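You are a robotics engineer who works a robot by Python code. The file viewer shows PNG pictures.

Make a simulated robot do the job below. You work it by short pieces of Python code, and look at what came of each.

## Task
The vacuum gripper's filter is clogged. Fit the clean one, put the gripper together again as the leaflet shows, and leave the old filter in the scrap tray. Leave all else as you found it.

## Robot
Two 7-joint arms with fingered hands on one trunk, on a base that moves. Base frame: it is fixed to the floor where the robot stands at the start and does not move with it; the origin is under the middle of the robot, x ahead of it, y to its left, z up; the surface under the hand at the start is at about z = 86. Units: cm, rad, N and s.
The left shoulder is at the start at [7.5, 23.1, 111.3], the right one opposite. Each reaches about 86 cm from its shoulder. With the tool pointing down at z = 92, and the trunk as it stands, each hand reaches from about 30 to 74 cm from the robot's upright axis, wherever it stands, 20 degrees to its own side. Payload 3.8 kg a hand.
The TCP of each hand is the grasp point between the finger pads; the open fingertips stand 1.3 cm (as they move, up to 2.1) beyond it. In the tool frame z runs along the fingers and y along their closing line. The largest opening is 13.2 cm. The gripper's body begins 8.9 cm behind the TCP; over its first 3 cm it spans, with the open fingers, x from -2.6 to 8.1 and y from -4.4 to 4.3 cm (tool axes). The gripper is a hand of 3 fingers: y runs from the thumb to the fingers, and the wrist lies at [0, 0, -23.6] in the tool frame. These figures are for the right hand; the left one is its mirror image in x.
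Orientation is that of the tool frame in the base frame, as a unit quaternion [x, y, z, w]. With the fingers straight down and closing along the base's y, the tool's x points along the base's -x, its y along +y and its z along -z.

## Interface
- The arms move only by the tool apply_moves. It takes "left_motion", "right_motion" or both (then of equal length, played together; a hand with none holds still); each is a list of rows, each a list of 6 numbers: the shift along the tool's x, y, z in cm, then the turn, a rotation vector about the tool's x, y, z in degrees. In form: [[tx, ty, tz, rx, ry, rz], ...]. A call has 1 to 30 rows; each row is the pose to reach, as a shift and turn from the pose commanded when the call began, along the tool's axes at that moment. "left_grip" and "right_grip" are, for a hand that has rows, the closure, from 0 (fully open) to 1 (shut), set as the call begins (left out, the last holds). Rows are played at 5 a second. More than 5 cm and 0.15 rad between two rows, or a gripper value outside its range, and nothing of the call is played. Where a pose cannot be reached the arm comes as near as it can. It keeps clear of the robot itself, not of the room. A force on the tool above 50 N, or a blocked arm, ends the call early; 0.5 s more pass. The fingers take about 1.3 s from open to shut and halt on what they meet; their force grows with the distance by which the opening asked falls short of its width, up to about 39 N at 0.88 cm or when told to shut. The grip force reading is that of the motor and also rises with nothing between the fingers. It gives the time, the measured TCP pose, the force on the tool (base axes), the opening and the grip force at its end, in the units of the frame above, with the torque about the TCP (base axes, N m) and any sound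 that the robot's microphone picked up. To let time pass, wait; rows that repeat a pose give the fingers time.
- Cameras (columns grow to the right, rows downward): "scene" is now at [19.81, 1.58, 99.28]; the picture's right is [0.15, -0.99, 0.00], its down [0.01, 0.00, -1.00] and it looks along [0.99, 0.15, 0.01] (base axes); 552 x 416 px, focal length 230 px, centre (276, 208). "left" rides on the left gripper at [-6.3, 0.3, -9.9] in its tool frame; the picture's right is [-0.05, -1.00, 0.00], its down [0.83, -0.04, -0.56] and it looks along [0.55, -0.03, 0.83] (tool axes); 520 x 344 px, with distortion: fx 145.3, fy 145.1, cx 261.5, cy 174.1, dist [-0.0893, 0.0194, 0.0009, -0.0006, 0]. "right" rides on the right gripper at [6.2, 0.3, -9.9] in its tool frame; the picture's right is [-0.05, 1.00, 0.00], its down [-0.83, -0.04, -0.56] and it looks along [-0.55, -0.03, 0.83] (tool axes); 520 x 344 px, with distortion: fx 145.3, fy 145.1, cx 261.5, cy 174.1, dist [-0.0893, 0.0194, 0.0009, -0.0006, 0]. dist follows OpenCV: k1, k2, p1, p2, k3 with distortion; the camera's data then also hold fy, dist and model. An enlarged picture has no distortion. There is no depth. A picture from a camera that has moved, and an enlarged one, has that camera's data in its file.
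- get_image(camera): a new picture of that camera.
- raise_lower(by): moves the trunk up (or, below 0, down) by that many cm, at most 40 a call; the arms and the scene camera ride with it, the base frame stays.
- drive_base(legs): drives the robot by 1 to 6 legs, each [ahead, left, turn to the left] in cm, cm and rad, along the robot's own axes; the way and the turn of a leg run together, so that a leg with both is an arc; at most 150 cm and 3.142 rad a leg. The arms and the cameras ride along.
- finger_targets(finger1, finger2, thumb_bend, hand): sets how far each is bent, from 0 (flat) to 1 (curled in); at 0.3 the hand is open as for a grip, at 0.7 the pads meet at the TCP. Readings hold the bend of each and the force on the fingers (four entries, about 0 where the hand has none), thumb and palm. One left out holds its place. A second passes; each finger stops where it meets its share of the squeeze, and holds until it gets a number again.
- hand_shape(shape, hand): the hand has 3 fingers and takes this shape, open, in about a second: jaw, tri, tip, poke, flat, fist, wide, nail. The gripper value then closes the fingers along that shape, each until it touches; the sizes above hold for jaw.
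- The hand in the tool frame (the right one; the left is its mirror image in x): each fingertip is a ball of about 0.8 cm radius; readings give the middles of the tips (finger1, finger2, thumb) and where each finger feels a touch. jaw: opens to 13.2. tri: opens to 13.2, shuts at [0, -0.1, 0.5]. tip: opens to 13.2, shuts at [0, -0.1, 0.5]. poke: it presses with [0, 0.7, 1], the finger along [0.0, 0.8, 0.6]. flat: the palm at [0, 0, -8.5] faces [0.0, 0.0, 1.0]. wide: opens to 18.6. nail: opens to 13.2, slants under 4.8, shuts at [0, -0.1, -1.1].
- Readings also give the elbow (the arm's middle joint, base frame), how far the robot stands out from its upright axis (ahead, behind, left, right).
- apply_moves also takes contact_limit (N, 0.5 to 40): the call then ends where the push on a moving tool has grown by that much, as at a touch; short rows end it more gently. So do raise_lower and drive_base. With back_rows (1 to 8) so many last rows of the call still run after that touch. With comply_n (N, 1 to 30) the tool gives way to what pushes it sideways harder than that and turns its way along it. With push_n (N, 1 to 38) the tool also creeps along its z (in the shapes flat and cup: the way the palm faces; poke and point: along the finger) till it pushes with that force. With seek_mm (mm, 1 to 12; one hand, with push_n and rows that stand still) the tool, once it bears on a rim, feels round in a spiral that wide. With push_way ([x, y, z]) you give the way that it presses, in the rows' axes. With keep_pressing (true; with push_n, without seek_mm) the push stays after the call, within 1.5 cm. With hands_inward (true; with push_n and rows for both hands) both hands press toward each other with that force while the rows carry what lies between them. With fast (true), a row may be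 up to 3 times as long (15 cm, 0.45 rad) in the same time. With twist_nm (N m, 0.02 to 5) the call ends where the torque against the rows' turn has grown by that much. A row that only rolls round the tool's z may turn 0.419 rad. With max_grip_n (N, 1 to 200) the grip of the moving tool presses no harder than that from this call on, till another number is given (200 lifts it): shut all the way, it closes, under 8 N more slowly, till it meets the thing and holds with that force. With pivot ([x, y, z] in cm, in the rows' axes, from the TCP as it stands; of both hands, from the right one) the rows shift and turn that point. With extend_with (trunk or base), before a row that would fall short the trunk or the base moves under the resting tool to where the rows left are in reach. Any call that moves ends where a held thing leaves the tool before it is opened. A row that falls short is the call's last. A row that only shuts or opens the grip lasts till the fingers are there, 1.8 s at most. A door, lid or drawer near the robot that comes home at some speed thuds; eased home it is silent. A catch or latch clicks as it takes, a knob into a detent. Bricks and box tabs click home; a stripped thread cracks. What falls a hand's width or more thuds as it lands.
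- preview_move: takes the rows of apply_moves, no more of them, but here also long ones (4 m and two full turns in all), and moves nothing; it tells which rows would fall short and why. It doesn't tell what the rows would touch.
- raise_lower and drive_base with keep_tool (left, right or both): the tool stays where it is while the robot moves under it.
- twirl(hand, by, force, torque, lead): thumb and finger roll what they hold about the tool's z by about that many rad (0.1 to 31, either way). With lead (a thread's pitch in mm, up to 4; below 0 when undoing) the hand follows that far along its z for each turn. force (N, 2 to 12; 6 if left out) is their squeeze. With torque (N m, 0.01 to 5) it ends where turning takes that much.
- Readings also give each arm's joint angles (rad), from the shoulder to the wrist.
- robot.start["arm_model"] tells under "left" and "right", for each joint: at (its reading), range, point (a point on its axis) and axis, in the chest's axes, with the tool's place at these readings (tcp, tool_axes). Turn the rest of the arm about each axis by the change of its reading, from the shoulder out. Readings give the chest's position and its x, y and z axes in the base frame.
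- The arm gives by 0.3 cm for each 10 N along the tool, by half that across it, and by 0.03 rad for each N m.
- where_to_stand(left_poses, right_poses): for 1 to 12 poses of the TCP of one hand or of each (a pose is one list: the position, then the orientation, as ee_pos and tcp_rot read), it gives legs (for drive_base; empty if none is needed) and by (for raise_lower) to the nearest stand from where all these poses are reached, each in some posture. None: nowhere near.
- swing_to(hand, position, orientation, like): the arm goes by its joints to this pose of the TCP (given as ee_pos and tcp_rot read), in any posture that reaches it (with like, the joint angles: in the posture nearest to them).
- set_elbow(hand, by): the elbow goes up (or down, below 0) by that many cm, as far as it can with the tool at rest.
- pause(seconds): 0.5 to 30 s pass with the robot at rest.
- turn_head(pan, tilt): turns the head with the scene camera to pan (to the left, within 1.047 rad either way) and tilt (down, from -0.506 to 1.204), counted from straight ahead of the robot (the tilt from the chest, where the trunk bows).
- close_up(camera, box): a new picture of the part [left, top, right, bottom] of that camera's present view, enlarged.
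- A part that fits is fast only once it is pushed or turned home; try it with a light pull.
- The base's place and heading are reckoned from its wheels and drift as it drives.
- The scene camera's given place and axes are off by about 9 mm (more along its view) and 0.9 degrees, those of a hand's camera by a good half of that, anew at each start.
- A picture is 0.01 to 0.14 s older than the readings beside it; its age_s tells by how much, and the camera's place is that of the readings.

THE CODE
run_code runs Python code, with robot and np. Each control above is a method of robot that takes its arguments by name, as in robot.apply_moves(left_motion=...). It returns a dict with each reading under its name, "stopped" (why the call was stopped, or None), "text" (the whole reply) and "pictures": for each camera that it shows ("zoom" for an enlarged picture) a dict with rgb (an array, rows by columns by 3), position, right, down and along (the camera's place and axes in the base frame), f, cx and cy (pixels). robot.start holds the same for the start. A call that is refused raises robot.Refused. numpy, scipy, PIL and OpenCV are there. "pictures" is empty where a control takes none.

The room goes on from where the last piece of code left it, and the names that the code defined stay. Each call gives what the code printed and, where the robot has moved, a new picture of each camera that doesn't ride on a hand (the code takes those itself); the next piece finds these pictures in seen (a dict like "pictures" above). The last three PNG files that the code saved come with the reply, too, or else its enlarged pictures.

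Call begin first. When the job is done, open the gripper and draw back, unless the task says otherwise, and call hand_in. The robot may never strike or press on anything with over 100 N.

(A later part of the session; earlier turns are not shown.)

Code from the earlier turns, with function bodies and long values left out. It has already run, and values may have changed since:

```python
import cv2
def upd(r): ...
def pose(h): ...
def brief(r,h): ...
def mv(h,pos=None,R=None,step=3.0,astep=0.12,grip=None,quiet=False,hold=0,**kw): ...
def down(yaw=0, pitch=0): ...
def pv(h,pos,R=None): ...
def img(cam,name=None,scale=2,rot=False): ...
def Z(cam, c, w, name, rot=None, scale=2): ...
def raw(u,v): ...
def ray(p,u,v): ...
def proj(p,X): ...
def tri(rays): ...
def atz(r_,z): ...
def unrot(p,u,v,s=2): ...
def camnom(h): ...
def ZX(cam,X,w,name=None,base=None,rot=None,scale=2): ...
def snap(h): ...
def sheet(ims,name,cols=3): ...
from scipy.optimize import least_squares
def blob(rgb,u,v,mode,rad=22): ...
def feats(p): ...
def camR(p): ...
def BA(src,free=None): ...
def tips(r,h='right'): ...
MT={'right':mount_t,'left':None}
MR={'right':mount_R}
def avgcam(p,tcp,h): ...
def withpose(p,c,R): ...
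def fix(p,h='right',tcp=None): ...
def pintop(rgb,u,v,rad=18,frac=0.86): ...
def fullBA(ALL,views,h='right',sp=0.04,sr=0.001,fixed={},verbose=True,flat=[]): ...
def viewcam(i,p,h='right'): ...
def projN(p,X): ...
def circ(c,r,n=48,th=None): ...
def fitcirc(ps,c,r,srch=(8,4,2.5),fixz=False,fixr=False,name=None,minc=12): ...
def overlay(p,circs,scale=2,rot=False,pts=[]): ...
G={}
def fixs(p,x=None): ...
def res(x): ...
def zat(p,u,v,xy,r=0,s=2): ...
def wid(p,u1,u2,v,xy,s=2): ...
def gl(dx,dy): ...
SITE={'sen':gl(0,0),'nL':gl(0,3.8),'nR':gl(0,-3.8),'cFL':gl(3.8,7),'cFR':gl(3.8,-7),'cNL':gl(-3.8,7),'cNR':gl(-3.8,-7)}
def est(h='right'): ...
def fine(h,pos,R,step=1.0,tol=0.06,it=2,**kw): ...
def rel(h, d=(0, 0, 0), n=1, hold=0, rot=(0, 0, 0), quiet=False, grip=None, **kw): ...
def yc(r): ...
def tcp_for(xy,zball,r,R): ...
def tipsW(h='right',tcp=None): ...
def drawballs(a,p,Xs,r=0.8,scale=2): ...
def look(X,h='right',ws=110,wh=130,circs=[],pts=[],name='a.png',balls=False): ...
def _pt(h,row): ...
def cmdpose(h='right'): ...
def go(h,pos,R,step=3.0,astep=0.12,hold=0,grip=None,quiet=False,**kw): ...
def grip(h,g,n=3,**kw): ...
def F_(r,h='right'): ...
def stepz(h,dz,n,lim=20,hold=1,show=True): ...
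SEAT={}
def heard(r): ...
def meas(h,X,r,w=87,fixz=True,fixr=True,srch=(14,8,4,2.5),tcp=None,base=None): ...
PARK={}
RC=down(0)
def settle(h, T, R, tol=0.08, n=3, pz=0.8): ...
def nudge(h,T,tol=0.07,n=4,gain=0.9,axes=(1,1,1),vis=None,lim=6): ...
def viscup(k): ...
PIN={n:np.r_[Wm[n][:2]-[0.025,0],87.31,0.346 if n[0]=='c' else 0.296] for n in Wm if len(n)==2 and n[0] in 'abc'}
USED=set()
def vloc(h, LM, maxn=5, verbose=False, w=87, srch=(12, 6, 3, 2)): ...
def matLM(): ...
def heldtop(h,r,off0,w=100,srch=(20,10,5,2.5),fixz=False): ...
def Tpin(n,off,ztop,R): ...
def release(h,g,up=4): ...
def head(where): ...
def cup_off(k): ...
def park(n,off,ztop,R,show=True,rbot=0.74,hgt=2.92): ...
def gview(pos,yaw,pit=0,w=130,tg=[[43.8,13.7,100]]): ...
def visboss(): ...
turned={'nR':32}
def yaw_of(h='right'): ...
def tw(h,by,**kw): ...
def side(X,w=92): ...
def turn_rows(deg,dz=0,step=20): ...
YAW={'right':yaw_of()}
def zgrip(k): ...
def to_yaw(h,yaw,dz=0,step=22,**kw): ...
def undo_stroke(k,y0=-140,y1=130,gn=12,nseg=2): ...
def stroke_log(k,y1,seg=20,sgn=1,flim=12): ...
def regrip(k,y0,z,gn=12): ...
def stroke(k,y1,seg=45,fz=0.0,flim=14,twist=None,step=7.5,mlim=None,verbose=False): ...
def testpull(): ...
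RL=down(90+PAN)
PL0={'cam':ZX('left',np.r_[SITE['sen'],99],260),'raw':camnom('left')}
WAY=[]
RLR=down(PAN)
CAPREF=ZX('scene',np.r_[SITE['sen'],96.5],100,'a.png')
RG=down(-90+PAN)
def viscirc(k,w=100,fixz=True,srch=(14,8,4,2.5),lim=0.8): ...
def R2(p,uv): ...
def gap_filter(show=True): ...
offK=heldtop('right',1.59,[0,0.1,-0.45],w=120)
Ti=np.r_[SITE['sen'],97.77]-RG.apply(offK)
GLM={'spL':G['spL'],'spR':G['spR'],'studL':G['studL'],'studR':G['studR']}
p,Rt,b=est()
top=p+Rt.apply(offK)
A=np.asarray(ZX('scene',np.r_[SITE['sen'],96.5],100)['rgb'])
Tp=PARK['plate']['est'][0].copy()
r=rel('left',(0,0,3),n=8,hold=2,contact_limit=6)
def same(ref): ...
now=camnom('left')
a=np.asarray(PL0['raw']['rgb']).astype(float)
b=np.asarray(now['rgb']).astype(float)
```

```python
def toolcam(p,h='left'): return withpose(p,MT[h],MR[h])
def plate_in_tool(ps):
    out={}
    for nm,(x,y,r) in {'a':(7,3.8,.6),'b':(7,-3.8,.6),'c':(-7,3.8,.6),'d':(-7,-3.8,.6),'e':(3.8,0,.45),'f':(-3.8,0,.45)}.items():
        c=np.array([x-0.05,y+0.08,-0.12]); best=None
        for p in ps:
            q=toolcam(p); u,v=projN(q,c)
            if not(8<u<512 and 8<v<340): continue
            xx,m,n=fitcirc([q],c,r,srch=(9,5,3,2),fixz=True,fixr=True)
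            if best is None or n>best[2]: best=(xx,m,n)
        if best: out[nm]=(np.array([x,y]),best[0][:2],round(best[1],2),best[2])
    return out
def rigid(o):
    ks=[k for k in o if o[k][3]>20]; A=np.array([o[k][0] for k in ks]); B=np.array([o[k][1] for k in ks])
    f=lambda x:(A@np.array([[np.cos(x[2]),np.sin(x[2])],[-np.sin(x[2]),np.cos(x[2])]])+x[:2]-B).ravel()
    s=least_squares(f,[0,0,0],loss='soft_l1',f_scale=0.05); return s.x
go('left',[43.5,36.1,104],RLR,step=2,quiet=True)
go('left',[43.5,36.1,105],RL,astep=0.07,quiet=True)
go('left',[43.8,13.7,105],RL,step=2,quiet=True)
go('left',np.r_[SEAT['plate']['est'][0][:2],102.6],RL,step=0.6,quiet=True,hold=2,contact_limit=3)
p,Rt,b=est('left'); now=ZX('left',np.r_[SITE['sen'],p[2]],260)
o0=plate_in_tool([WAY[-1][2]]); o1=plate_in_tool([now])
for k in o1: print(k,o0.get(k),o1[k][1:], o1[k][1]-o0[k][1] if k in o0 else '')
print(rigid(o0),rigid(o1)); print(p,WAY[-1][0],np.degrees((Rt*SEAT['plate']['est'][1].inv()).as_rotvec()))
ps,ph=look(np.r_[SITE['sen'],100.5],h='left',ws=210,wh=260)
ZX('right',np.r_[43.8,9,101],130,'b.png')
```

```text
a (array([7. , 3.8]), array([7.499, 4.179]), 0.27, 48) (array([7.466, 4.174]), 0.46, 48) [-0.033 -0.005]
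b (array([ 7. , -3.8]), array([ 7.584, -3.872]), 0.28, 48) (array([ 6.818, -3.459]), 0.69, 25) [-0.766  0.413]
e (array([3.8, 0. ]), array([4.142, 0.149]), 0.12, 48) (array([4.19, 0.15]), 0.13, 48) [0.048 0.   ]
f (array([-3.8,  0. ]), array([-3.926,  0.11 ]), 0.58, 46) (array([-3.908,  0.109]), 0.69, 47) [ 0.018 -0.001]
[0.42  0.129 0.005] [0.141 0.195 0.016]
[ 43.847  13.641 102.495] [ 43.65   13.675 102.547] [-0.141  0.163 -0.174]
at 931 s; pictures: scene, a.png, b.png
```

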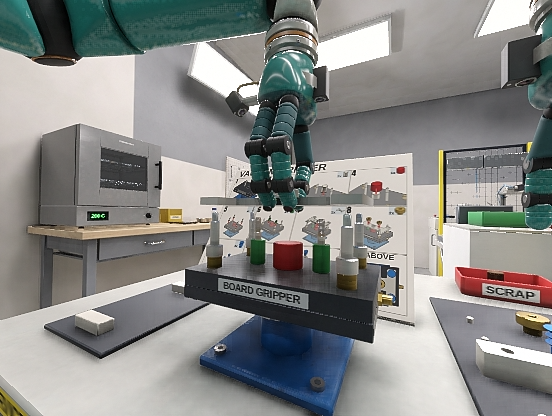

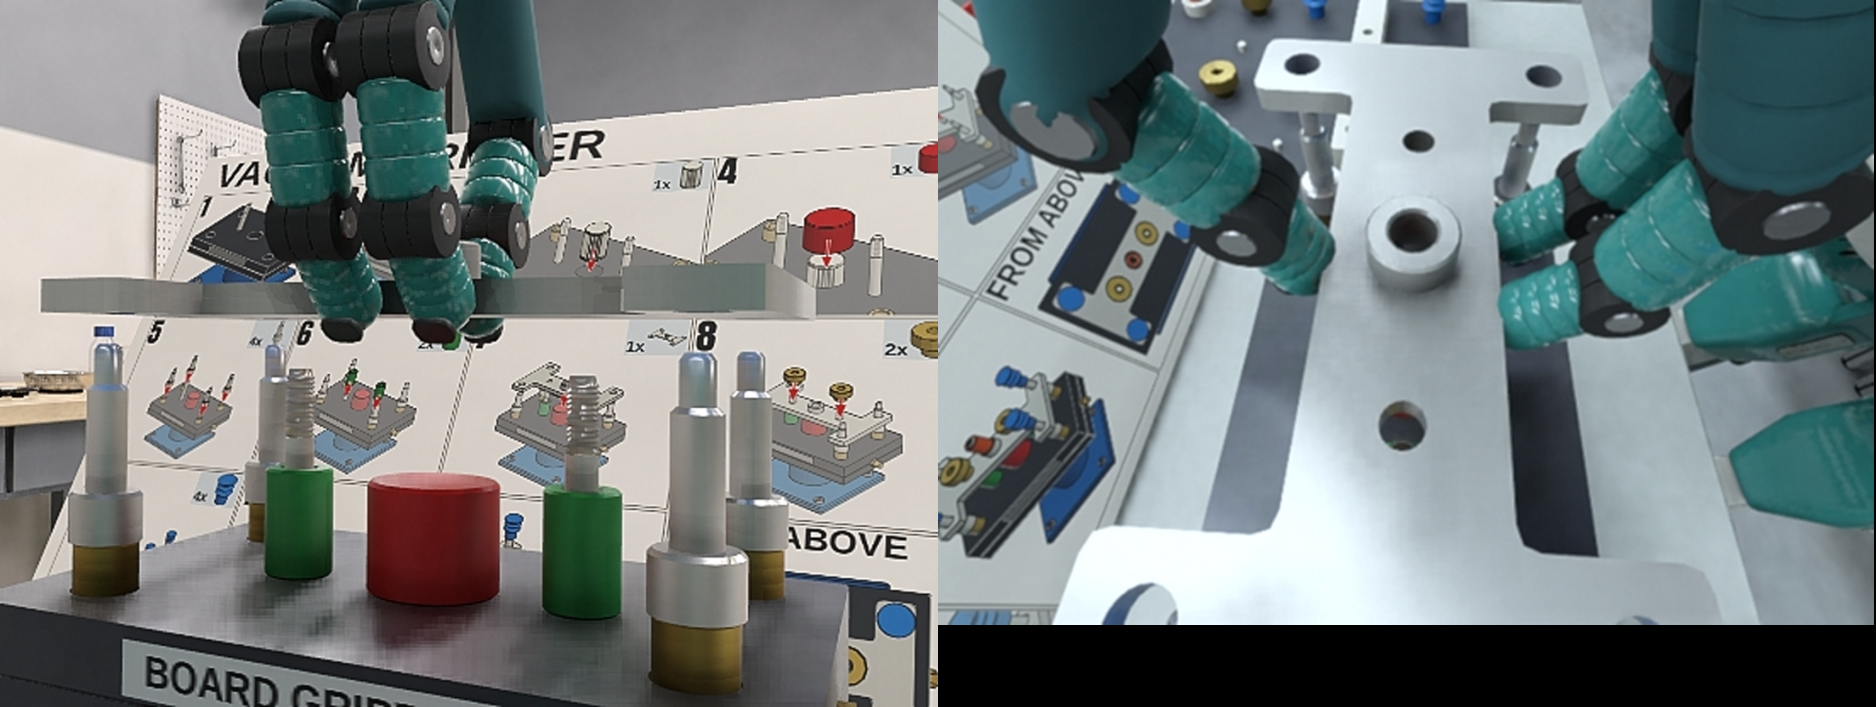

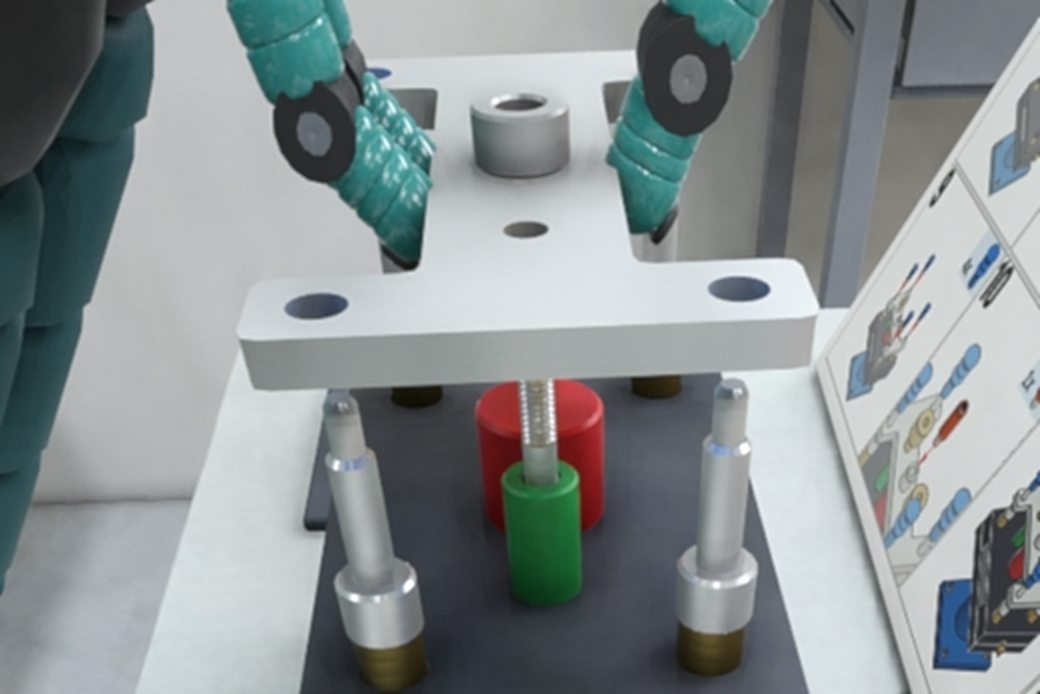

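```python
line=np.array([43.86,13.71])
for i in range(16):
    p,Rt,b=est('left'); e=np.clip((line-p[:2])*0.6,-0.08,0.08); dz=-min(0.3,max(0.1,p[2]-98.5))
    r=rel('left',(e[0],e[1],dz),n=3,hold=2,quiet=True,contact_limit=3.0); f=F_(r,'left'); p=est('left')[0]
    print(p,f,r['left_moment'],r['stopped'] is not None,heard(r))
    if r['stopped'] or f[2]>-0.3: break
ps,ph=look(np.r_[SITE['sen'],99],h='left',ws=210,wh=260)
```

```text
[ 43.717  13.686 102.228] [ 0.   -0.11 -1.72] [0.02, 0.03, 0.01] False []
[ 43.949  13.724 101.856] [ 0.42  0.17 -1.44] [-0.02, 0.0, -0.02] False []
[ 43.88   13.698 101.738] [ 0.07  0.48 -2.12] [-0.01, 0.04, -0.02] False []
[ 43.911  13.8   101.282] [-0.14  0.31 -1.68] [-0.02, 0.03, -0.01] False []
[ 43.822  13.724 101.028] [-0.28  0.21 -1.87] [0.02, -0.01, 0.0] False []
[ 43.825  13.769 100.681] [ 0.05  0.34 -2.1 ] [0.02, -0.02, 0.0] False []
[ 43.833  13.622 100.419] [-0.3   0.15 -1.95] [0.02, -0.01, -0.02] False []
[ 43.792  13.727 100.217] [ 0.07  0.38 -2.42] [-0.01, -0.03, 0.02] False []
[43.845 13.704 99.896] [ 0.42  0.07 -2.  ] [-0.02, 0.01, -0.01] False []
[43.928 13.63  99.535] [-0.42  0.64 -1.96] [0.06, -0.05, 0.01] False []
[43.894 13.749 99.281] [-1.86 -0.1  -2.18] [0.03, 0.04, -0.01] False []
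[43.866 13.67  98.973] [-1.26  0.11 -1.83] [-0.01, 0.04, -0.02] False []
[43.837 13.796 98.738] [ 0.17 -0.37 -2.14] [0.0, 0.0, 0.01] False []
[43.82  13.72  98.577] [-1.6  0.1 -2.2] [0.04, 0.03, 0.01] True []
at 948 s; pictures: scene, a.png
```

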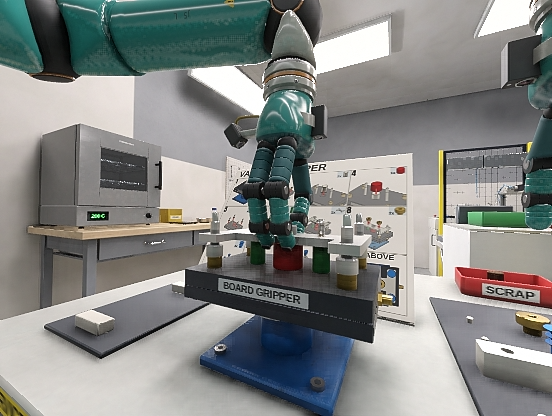

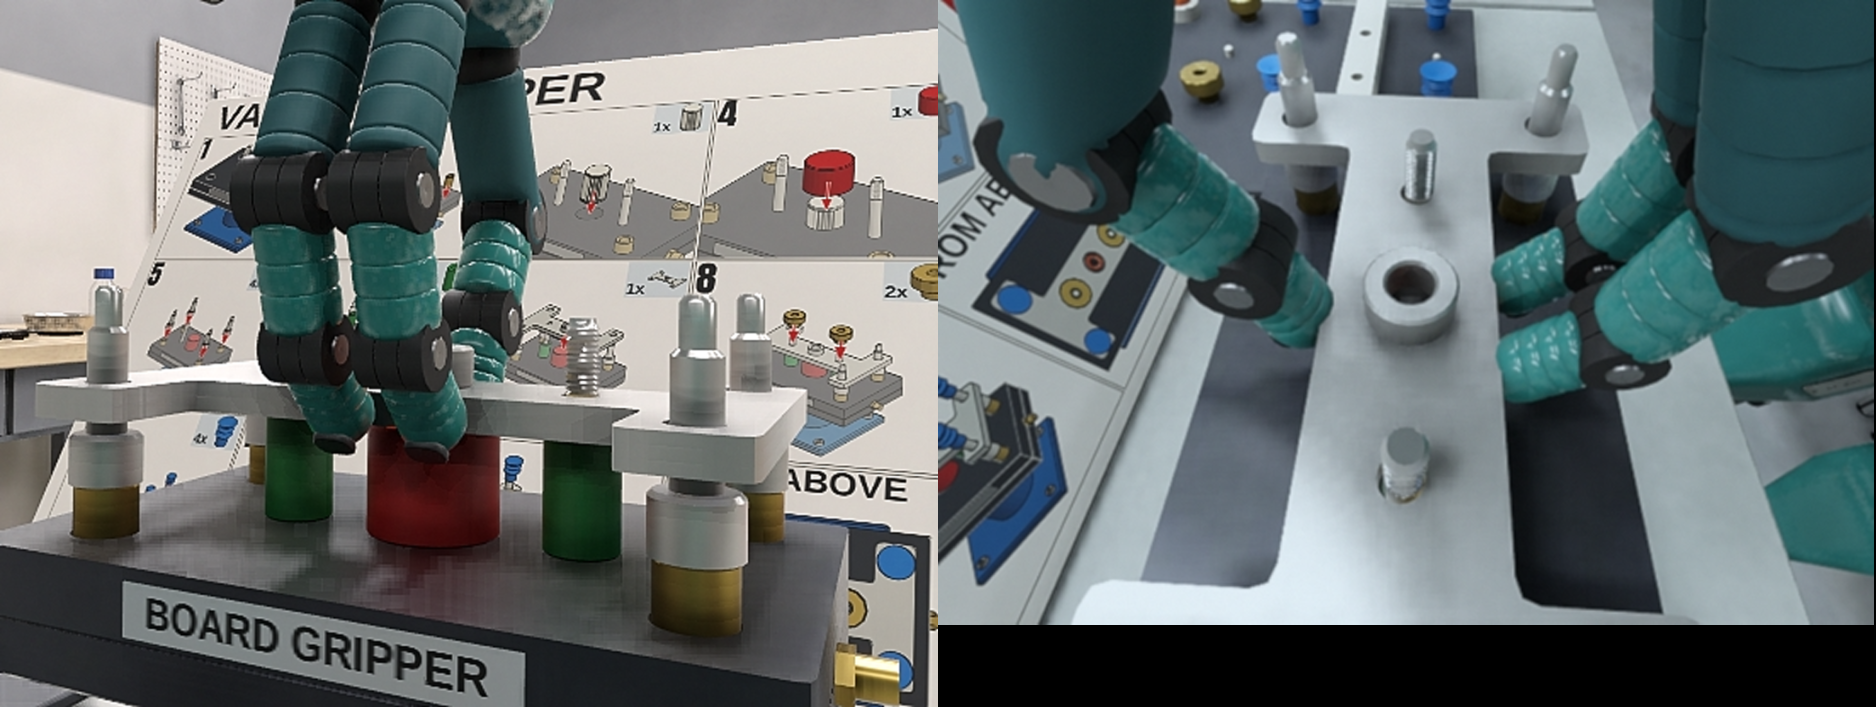

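```python
r=rel('left',(-0.06,0,-0.08),hold=3,quiet=True); print(F_(r,'left'))
grip('left',0.56)
r=rel('left',(0,0,8),n=10,contact_limit=4,quiet=True); assert not r['stopped']
go('left',[43,32,108],RL,quiet=True)
go('left',[42,42,108],down(0),quiet=True)
A=ZX('scene',[42.5,14.5,99],200,'b.png')
upd(robot.hand_shape(shape='tip',hand='right'))
go('right',[50,-12,104],down(30),quiet=True,grip=0.70); head('m')
def pick_pin(n,r_top,ztop,zball,rgrip,g_open,gn,off0,R=RC):
    xy=PIN[n][:2]; T=tcp_for(xy,zball,rgrip,R)
    p=est()[0]
    go('right',np.r_[T[:2],max(100,min(p[2],104))],R,quiet=True,grip=g_open)
    go('right',T+[0,0,2.8],R,step=1.5,quiet=True,hold=1,contact_limit=4)
    G['tmp']=np.r_[xy,ztop,r_top]; v=viscirc('tmp',fixz=True,srch=(20,10,5,2.5),w=110)
    nudge('right',T+[0,0,2.8],axes=(1,1,0),tol=0.1,vis=v,gain=0.8)
    r=rel('right',(0,0,T[2]-est()[0][2]),n=6,hold=1,contact_limit=4,quiet=True); assert not r['stopped']
    nudge('right',T,tol=0.06,gain=0.7,vis=v)
    r=grip('right',1.0,max_grip_n=gn)
    p,Rt,b=est(); ev=vloc('right',matLM()); zt=p[2]-ev[2]-ztop
    r=rel('right',(0,0,2.4),n=8,contact_limit=5,hold=1,quiet=True); assert not r['stopped']
    o=heldtop('right',r_top,[off0[0],off0[1],zt],w=110,fixz=True); USED.discard(n)
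    return o
offN=pick_pin('c1',1.36,88.80,88.28,1.4,0.70,12,[0,0.05])
p,Rt,b=est(); top=p+Rt.apply(offN)
ps,ph=look(top-[0,0,1.2],ws=92,wh=110,circs=[np.r_[top,1.36],np.r_[top-[0,0,2.12],0.78]])
```

```text
[-1.49 -0.43 -0.93]
left t 950.8 stop: None | ee_pos=[43.82, 13.69, 98.49] tcp_rot=[-0.698, 0.716, 0.0, -0.001] ft_force=[-0.4, -0.4, 0.2] moment=[0.03, 0.01, -0.01] opening=5.73 grip_force=0.1
   > left joints allow a turn about the tool's z of: [4.363, -1.745]
   tips [[-1.2, 3.74, 0.48], [1.21, 3.72, 0.42], [0.02, -3.75, 0.55]] ff [0.0, 0.0, 0.0, 0.0, 0.1, 0.0]
  nudged 1 err [0.023 0.057 0.142] tilt deg [ 0.02  -0.145]
  nudged 4 err [-0.054  0.032  0.037] tilt deg [-0.02 -0.17]
right t 978.7 stop: None | ee_pos=[59.27, -12.35, 88.79] tcp_rot=[0.0, 1.0, -0.002, 0.0] ft_force=[0.7, 0.5, -0.5] moment=[-0.03, 0.02, 0.01] opening=1.91 grip_force=9.9
   > right joints allow a turn about the tool's z of: [3.665, -2.269]
   tips [[1.19, 1.69, 0.63], [-1.16, 1.74, 0.54], [-0.03, -1.87, 0.45]] ff [4.1, 4.1, 0.0, 0.1, 7.6, 0.0]
  held top in tool [-0.101  0.098 -0.016] 0.85 39
at 981 s; pictures: scene, b.png, a.png
```

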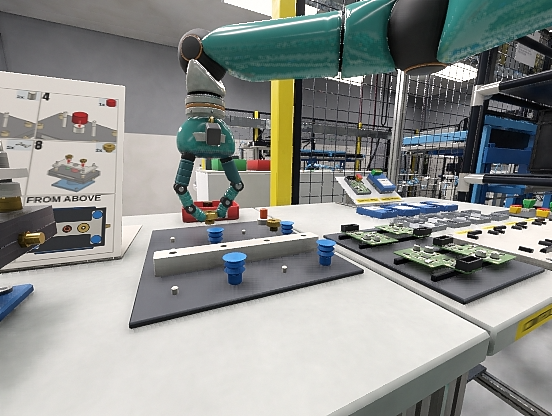

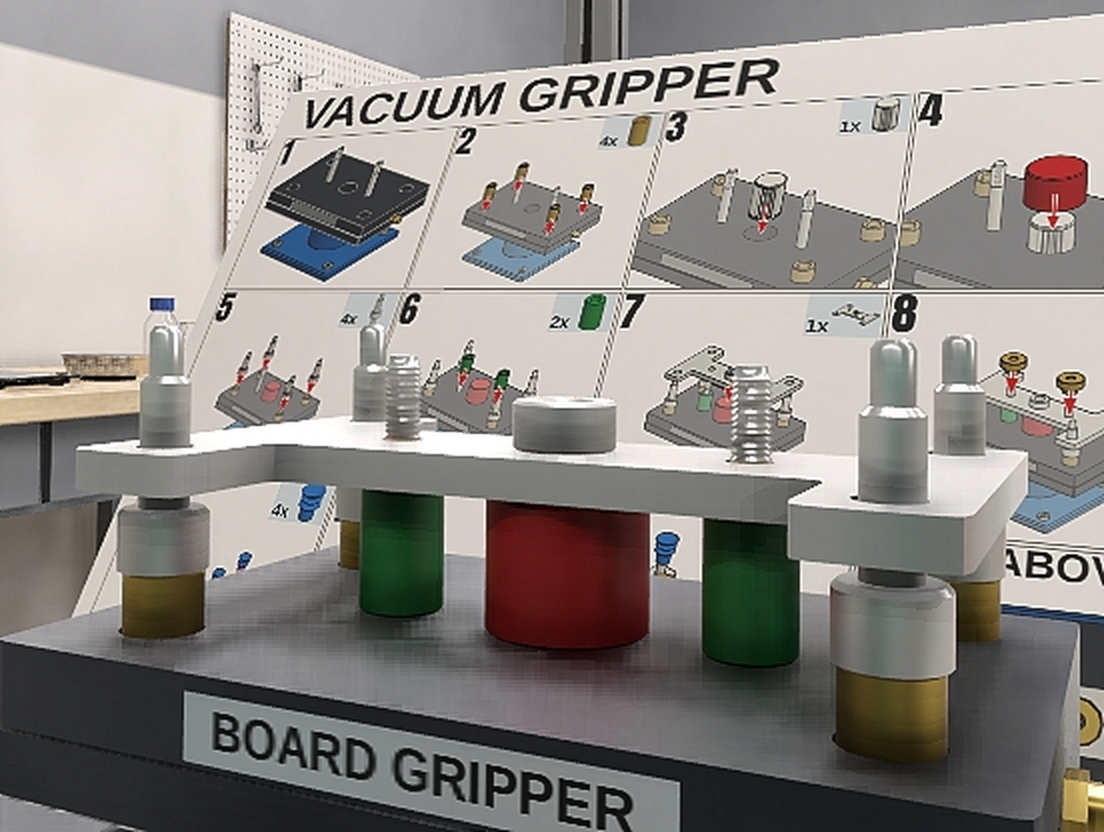

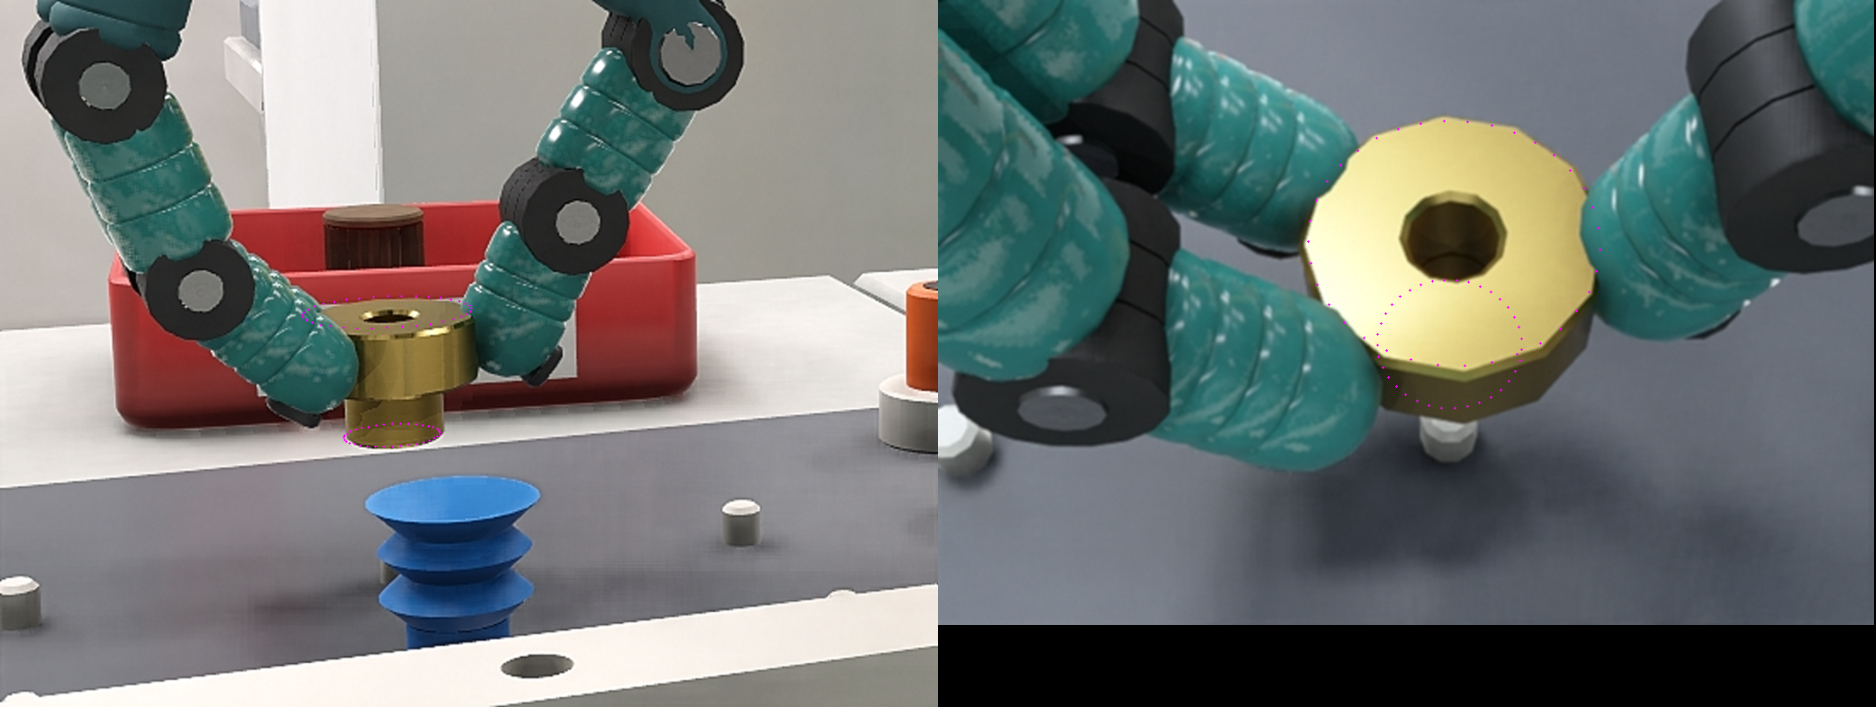

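```python
G['studL']=np.r_[SITE['nL'],100.48,0.31]; G['studR']=np.r_[SITE['nR'],100.48,0.31]
go('right',[57,-12,100],RC,quiet=True)
go('right',[50,-6,107],down(-45),quiet=True); head('g')
def nut_hover(k,off,R):
    Ti=np.r_[SITE[k],101.25]-R.apply(off)
    go('right',np.r_[Ti[:2],107],R,quiet=True)
    go('right',Ti+[0,0,3.6],R,step=1,quiet=True,hold=1,contact_limit=3)
    v=viscirc('stud'+k[1],w=87,srch=(16,8,4,2))
    nudge('right',Ti+[0,0,3.6],tol=0.07,gain=0.7,axes=(1,1,0),vis=v)
    rel('right',(0,0,Ti[2]+1.7-est()[0][2]),n=6,hold=2,quiet=True,contact_limit=3)
    nudge('right',Ti+[0,0,1.7],tol=0.06,gain=0.7,axes=(1,1,0),n=3)
    return Ti
def nut_look(k,off):
    p,Rt,b=est(); top=p+Rt.apply(off); print('top-site',top[:2]-SITE[k],top[2],'vloc',vloc('right',{'s':G['studL' if k=='nR' else 'studR'],'b':G['boss_in']},verbose=True))
    return look(np.r_[SITE[k],100.8],ws=92,wh=130,circs=[np.r_[top,1.36],np.r_[top-[0,0,2.12],0.78],G['stud'+k[1]],np.r_[SITE[k],top[2],0.48]])
Ti=nut_hover('nR',offN,RG); nut_look('nR',offN)
```

```text
nudged 4 err [ 0.018 -0.014 -0.098] tilt deg [-0.077 -0.006]
  nudged 3 err [0.029 0.069 0.153] tilt deg [-0.103 -0.06 ]
    s [ 0.014 -0.006] 0.62 48
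    b [0.109 0.077] 0.88 40
  vloc: nothing
top-site [0.029 0.07 ] 103.10327319175455 vloc [0. 0. 0.]
at 996 s; pictures: scene, a.png
```

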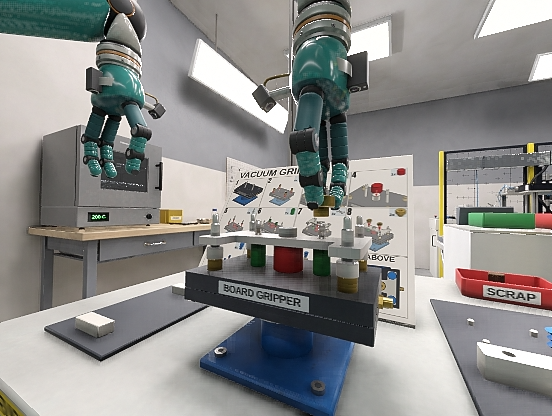

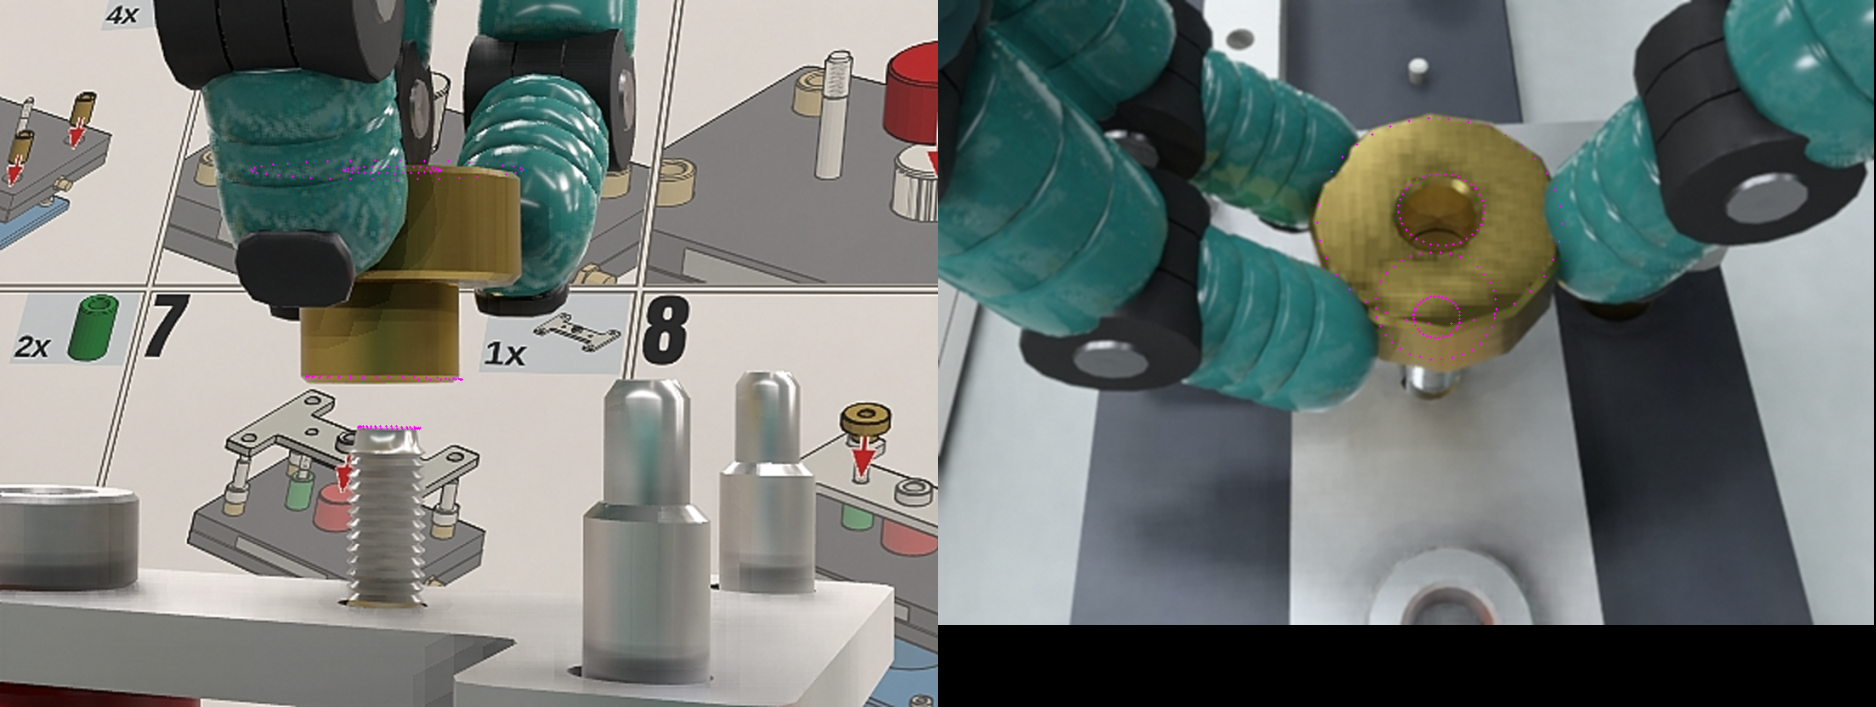

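```python
def lower(h,ztarget,line=None,stepz=0.25,flim=1.8,climit=3.5,nmax=14,verbose=True):
    f=np.zeros(3)
    for i in range(nmax):
        p=est(h)[0]
        e=np.zeros(2) if line is None else np.clip((line-p[:2])*0.5,-0.06,0.06)
        if np.linalg.norm(f[:2])>1.0: e=np.clip(f[:2]*0.015,-0.06,0.06)
        r=rel(h,(e[0],e[1],-min(stepz,max(0.1,p[2]-ztarget))),n=3,hold=2,quiet=True,contact_limit=climit); f=F_(r,h); p=est(h)[0]
        if verbose: print('  ',p,f,r['stopped'] is not None,heard(r))
        if r['stopped'] or f[2]>flim or p[2]<ztarget-0.35: break
    return r
rel('right',(0,-0.08,-0.1),hold=2,quiet=True,contact_limit=3)
ln=est()[0][:2]; print(ln-Ti[:2])
r=lower('right',Ti[2]-0.05,line=Ti[:2]+[0.02,-0.01])
print(Ti); nut_look('nR',offN)
```

```text
[-0.086  0.001]
   [ 43.574  10.095 102.646] [ 0.03 -0.28 -0.72] False []
   [ 43.624   9.893 102.405] [-0.09  0.04 -0.49] False []
   [ 43.681   9.943 102.239] [-0.53  0.91 -0.31] False []
   [ 43.694  10.093 101.984] [ 0.08 -0.21 -0.96] False []
   [ 43.618   9.857 101.655] [-0.29  0.39 -0.62] False []
   [ 43.575   9.997 101.433] [ 0.6   0.43 -0.94] False []
   [ 43.554   9.983 101.142] [ 1.26  0.46 -1.32] True []
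[ 43.605  10.029 101.234]
    s [-0.039 -0.036] 0.43 31
    b [0.045 0.111] 0.73 38
  vloc: nothing
top-site [-0.051 -0.046] 101.15821676711687 vloc [0. 0. 0.]
at 1006 s; pictures: scene, a.png
```

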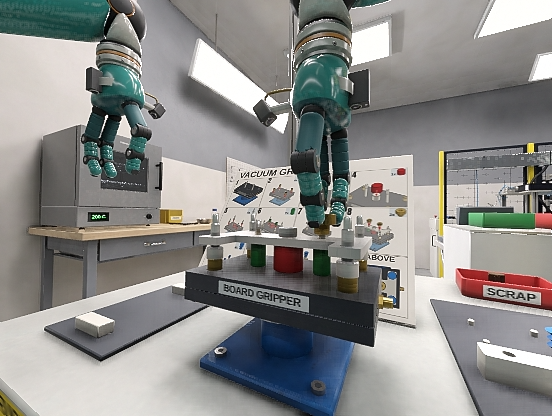

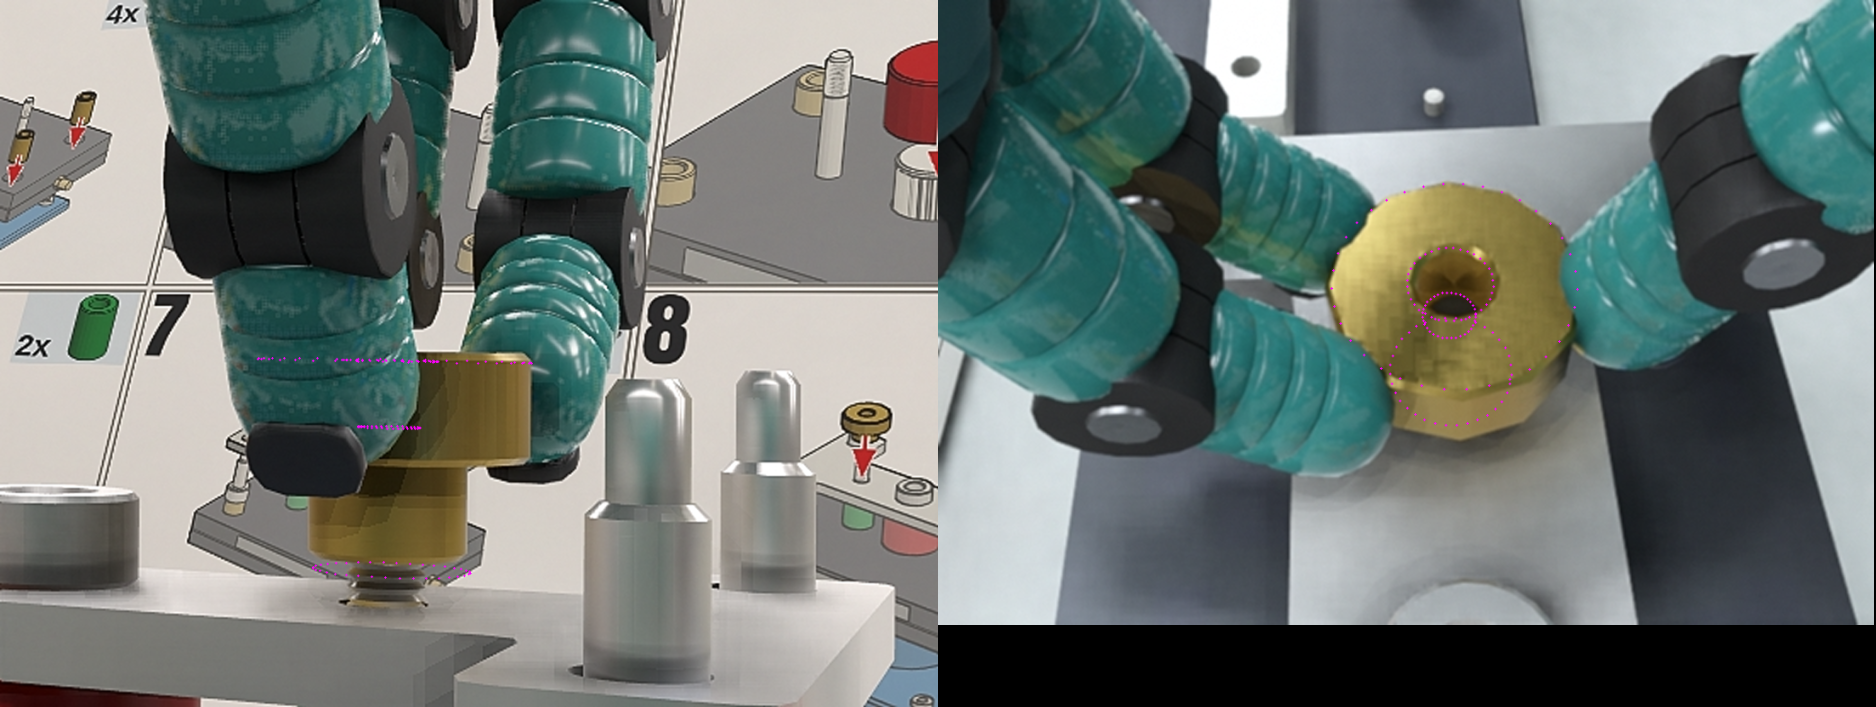

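```python
YAW['right']=yaw_of(); turned['nR']=1330
regrip('nR',130,101.2,gn=10)
rel('right',(0,0,-0.06),hold=1,quiet=True)
r=stroke('nR',-140,seg=30,fz=1.5,mlim=0.13,verbose=True,flim=9)
sheet([side(np.r_[SITE['nR'],100.0])],'a.png',1)
```

```text
nudged 3 err [0.076 0.036 0.083] tilt deg [-0.241 -0.05 ]
   [100.     3.96  -0.49   0.68   0.02 101.38] 1.92 None []
   [ 70.     2.06  -2.14   0.84   0.05 101.23] 1.92 None []
   [ 40.    -0.27  -3.55   0.6    0.05 101.2 ] 1.92 None []
   [ 10.    -1.88  -1.93   2.41   0.03 101.16] 1.93 None []
   [-20.    -2.13  -1.78   0.34   0.02 101.17] 1.93 None []
   [-50.    -0.48   0.26   0.09   0.01 101.29] 1.92 None []
   [-80.    -2.89  -1.17   1.84   0.   101.19] 1.92 None []
   [-110.     -3.04    0.52   -0.23    0.04  101.19] 1.95 None []
   [-140.     -3.65    1.56    1.04    0.02  101.17] 1.95 None []
  stroke to -140 turned 1060 maxF [3.96 3.55 2.41] Mz [0.02 0.05 0.05 0.03 0.02 0.01 0.   0.04 0.02] z 101.17
at 1030 s; pictures: scene, a.png
```

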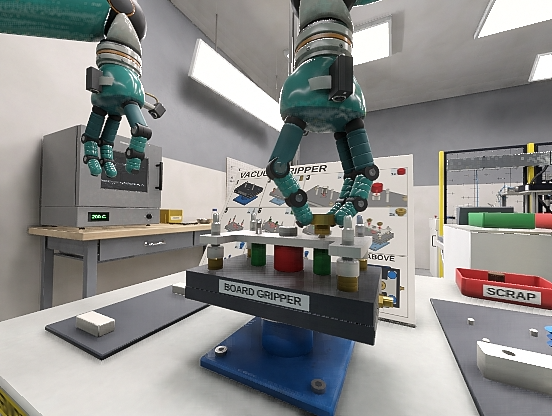

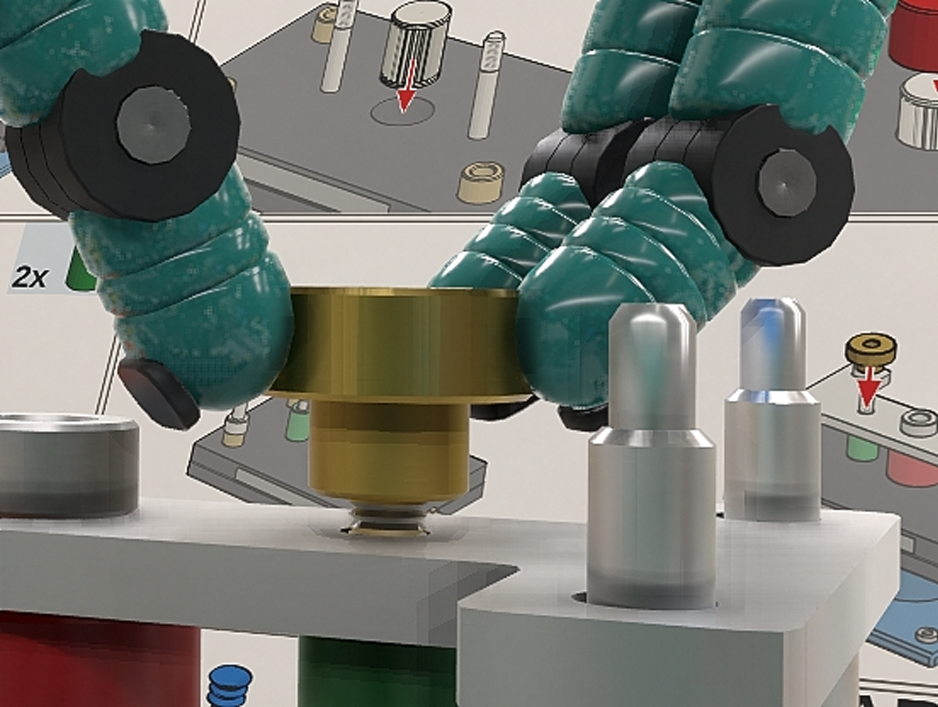

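```python
for s_ in range(3):
    regrip('nR',130,max(zgrip('nR'),101.05),gn=12)
    r=stroke('nR',-140,seg=45,fz=0.0,mlim=0.12,flim=10)
    if YAW['right']>-139: break
sheet([side(np.r_[SITE['nR'],100.0])],'a.png',1)
```

```text
nudged 2 err [ 0.064 -0.005 -0.058] tilt deg [-0.173  0.018]
  stroke to -140 turned 790 maxF [1.2  2.99 2.63] Mz [-0.01 -0.01  0.01  0.01 -0.01  0.02] z 101.09
  nudged 0 err [-0.012  0.021  0.04 ] tilt deg [-0.18  -0.143]
  stroke to -140 turned 520 maxF [2.42 3.53 1.62] Mz [0.05 0.03 0.04 0.04 0.04 0.05] z 101.0
  nudged 1 err [ 0.017  0.059 -0.013] tilt deg [-0.033  0.065]
  stroke to -140 turned 250 maxF [2.15 3.45 2.41] Mz [ 0.06  0.03  0.04  0.07 -0.01  0.04] z 100.8
at 1091 s; pictures: scene, a.png
```

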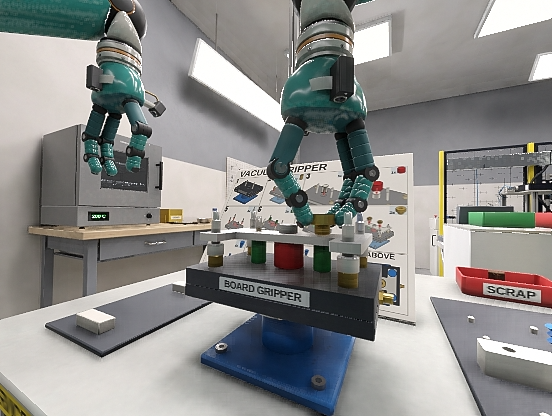

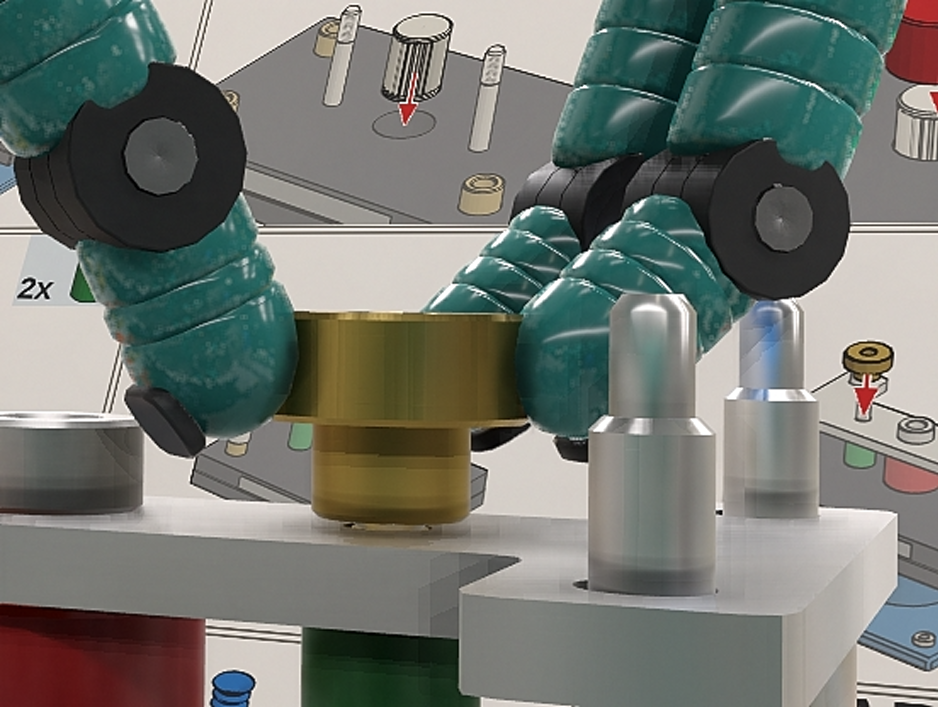

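```python
regrip('nR',130,101.02,gn=18)
r=stroke('nR',-20,seg=30,fz=0.0,mlim=0.10,flim=10)
def tighten(k,ymin=-150,target=0.16,seg=6):
    h='right'; f=np.zeros(3); prev=0
    while YAW[h]>ymin:
        sh=np.clip(np.array([f[0]*0.012,f[1]*0.012,f[2]*0.02]),-0.08,0.08)*(np.abs(f)>1.2); st=pose(h)[1].inv().apply(sh)
        rows=[list(map(float,np.r_[st*0.5,0,0,seg/2]))]+[list(map(float,np.r_[st,0,0,seg]))]*4
        r=upd(robot.apply_moves(right_motion=rows,contact_limit=15))
        if r['stopped']: print(r['stopped']); YAW[h]=yaw_of(); return False
        YAW[h]-=seg; turned[k]-=seg; f=F_(r)
        m=np.mean([r['right_moment'][2]]+[upd(robot.pause(seconds=0.5))['right_moment'][2] for _ in range(2)])
        print(round(YAW[h]),round(yaw_of(),1),round(turned[k]),'Mz',round(m,3),f,r['right_ee_pos'][2],heard(r))
        if m>target or heard(r): return True
    return False
ok=tighten('nR',seg=8,target=0.15)
sheet([side(np.r_[SITE['nR'],100.0])],'a.png',1)
```

```text
nudged 2 err [-0.054  0.013 -0.022] tilt deg [-0.213 -0.028]
  stroke to -20 turned 100 maxF [3.22 3.31 1.9 ] Mz [0.06 0.04 0.04 0.02 0.01] z 100.79
-28 -27.9 92 Mz 0.033 [-0.37  0.73  0.04] 100.95 []
-36 -35.9 84 Mz 0.07 [ 0.2  -0.51  0.03] 100.95 []
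-44 -43.8 76 Mz 0.023 [ 0.04 -0.63  0.07] 100.94 []
-52 -52.1 68 Mz 0.03 [-0.23  0.14 -0.13] 100.93 []
-60 -59.7 60 Mz -0.01 [-0.16  0.18  0.09] 100.92 []
-68 -68.0 52 Mz 0.023 [-0.3   2.07 -0.02] 100.93 []
-76 -75.9 44 Mz 0.02 [-0.14  0.65  2.35] 100.9 []
-84 -84.0 36 Mz 0.047 [-2.17 -1.08  0.1 ] 100.82 []
-92 -91.9 28 Mz 0.05 [-0.32  0.39 -0.13] 100.82 []
-100 -100.0 20 Mz 0.04 [-3.2  -0.94  0.05] 100.84 []
-108 -107.7 12 Mz 0.04 [-0.99  0.57 -0.23] 100.87 []
-116 -115.9 4 Mz 0.027 [-1.04  0.29 -2.95] 100.92 []
-124 -123.9 -4 Mz 0.03 [-0.75 -0.44  0.12] 100.89 []
-132 -132.1 -12 Mz 0.027 [ 0.73  0.78 -0.28] 100.88 []
-140 -140.0 -20 Mz 0.02 [2.09 2.99 0.14] 100.88 []
-148 -148.2 -28 Mz 0.03 [2.92 1.7  0.3 ] 100.88 []
-156 -155.9 -36 Mz 0.017 [-0.13  0.37  0.21] 100.87 []
at 1146 s; pictures: scene, a.png
```

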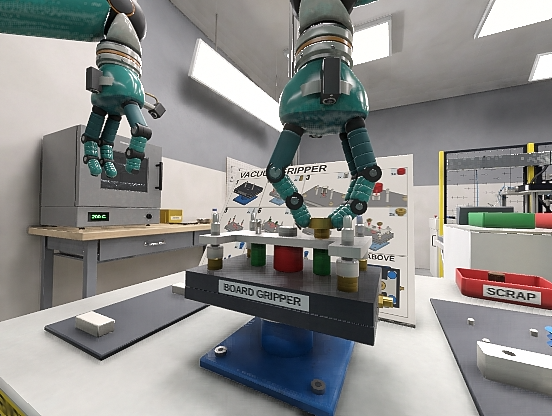

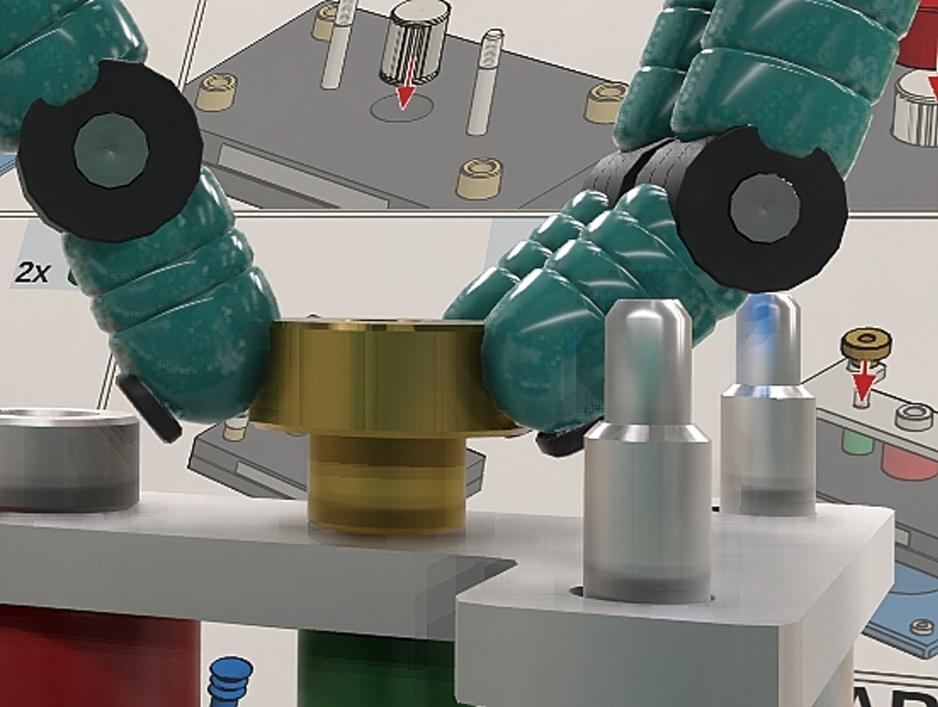

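```python
regrip('nR',120,101.0,gn=18)
ok=tighten('nR',seg=8,target=0.15,ymin=-100)
sheet([side(np.r_[SITE['nR'],100.0])],'a.png',1)
```

```text
nudged 3 err [0.136 0.064 0.135] tilt deg [-0.125  0.108]
112 112.2 -44 Mz 0.03 [ 2.82  1.07 -0.09] 100.98 []
104 103.8 -52 Mz 0.043 [ 2.64  0.92 -0.14] 100.98 []
96 96.2 -60 Mz 0.037 [2.17 2.66 0.09] 101.14 []
88 88.2 -68 Mz 0.04 [ 2.54  1.31 -0.37] 101.17 []
80 80.2 -76 Mz 0.047 [ 2.97 -0.99 -0.01] 101.16 []
72 72.2 -84 Mz 0.073 [ 1.1  -2.23 -0.07] 101.16 []
64 63.9 -92 Mz 0.067 [ 3.1  -0.99  0.2 ] 101.06 []
56 56.2 -100 Mz 0.113 [ 1.16 -3.41  0.04] 101.04 []
48 48.4 -108 Mz 0.11 [-0.18 -1.28 -0.17] 101.06 []
40 40.1 -116 Mz 0.133 [-1.54 -4.11  0.09] 101.06 []
32 32.4 -124 Mz 0.177 [-1.51 -3.35 -0.35] 101.0 []
at 1182 s; pictures: scene, a.png
```

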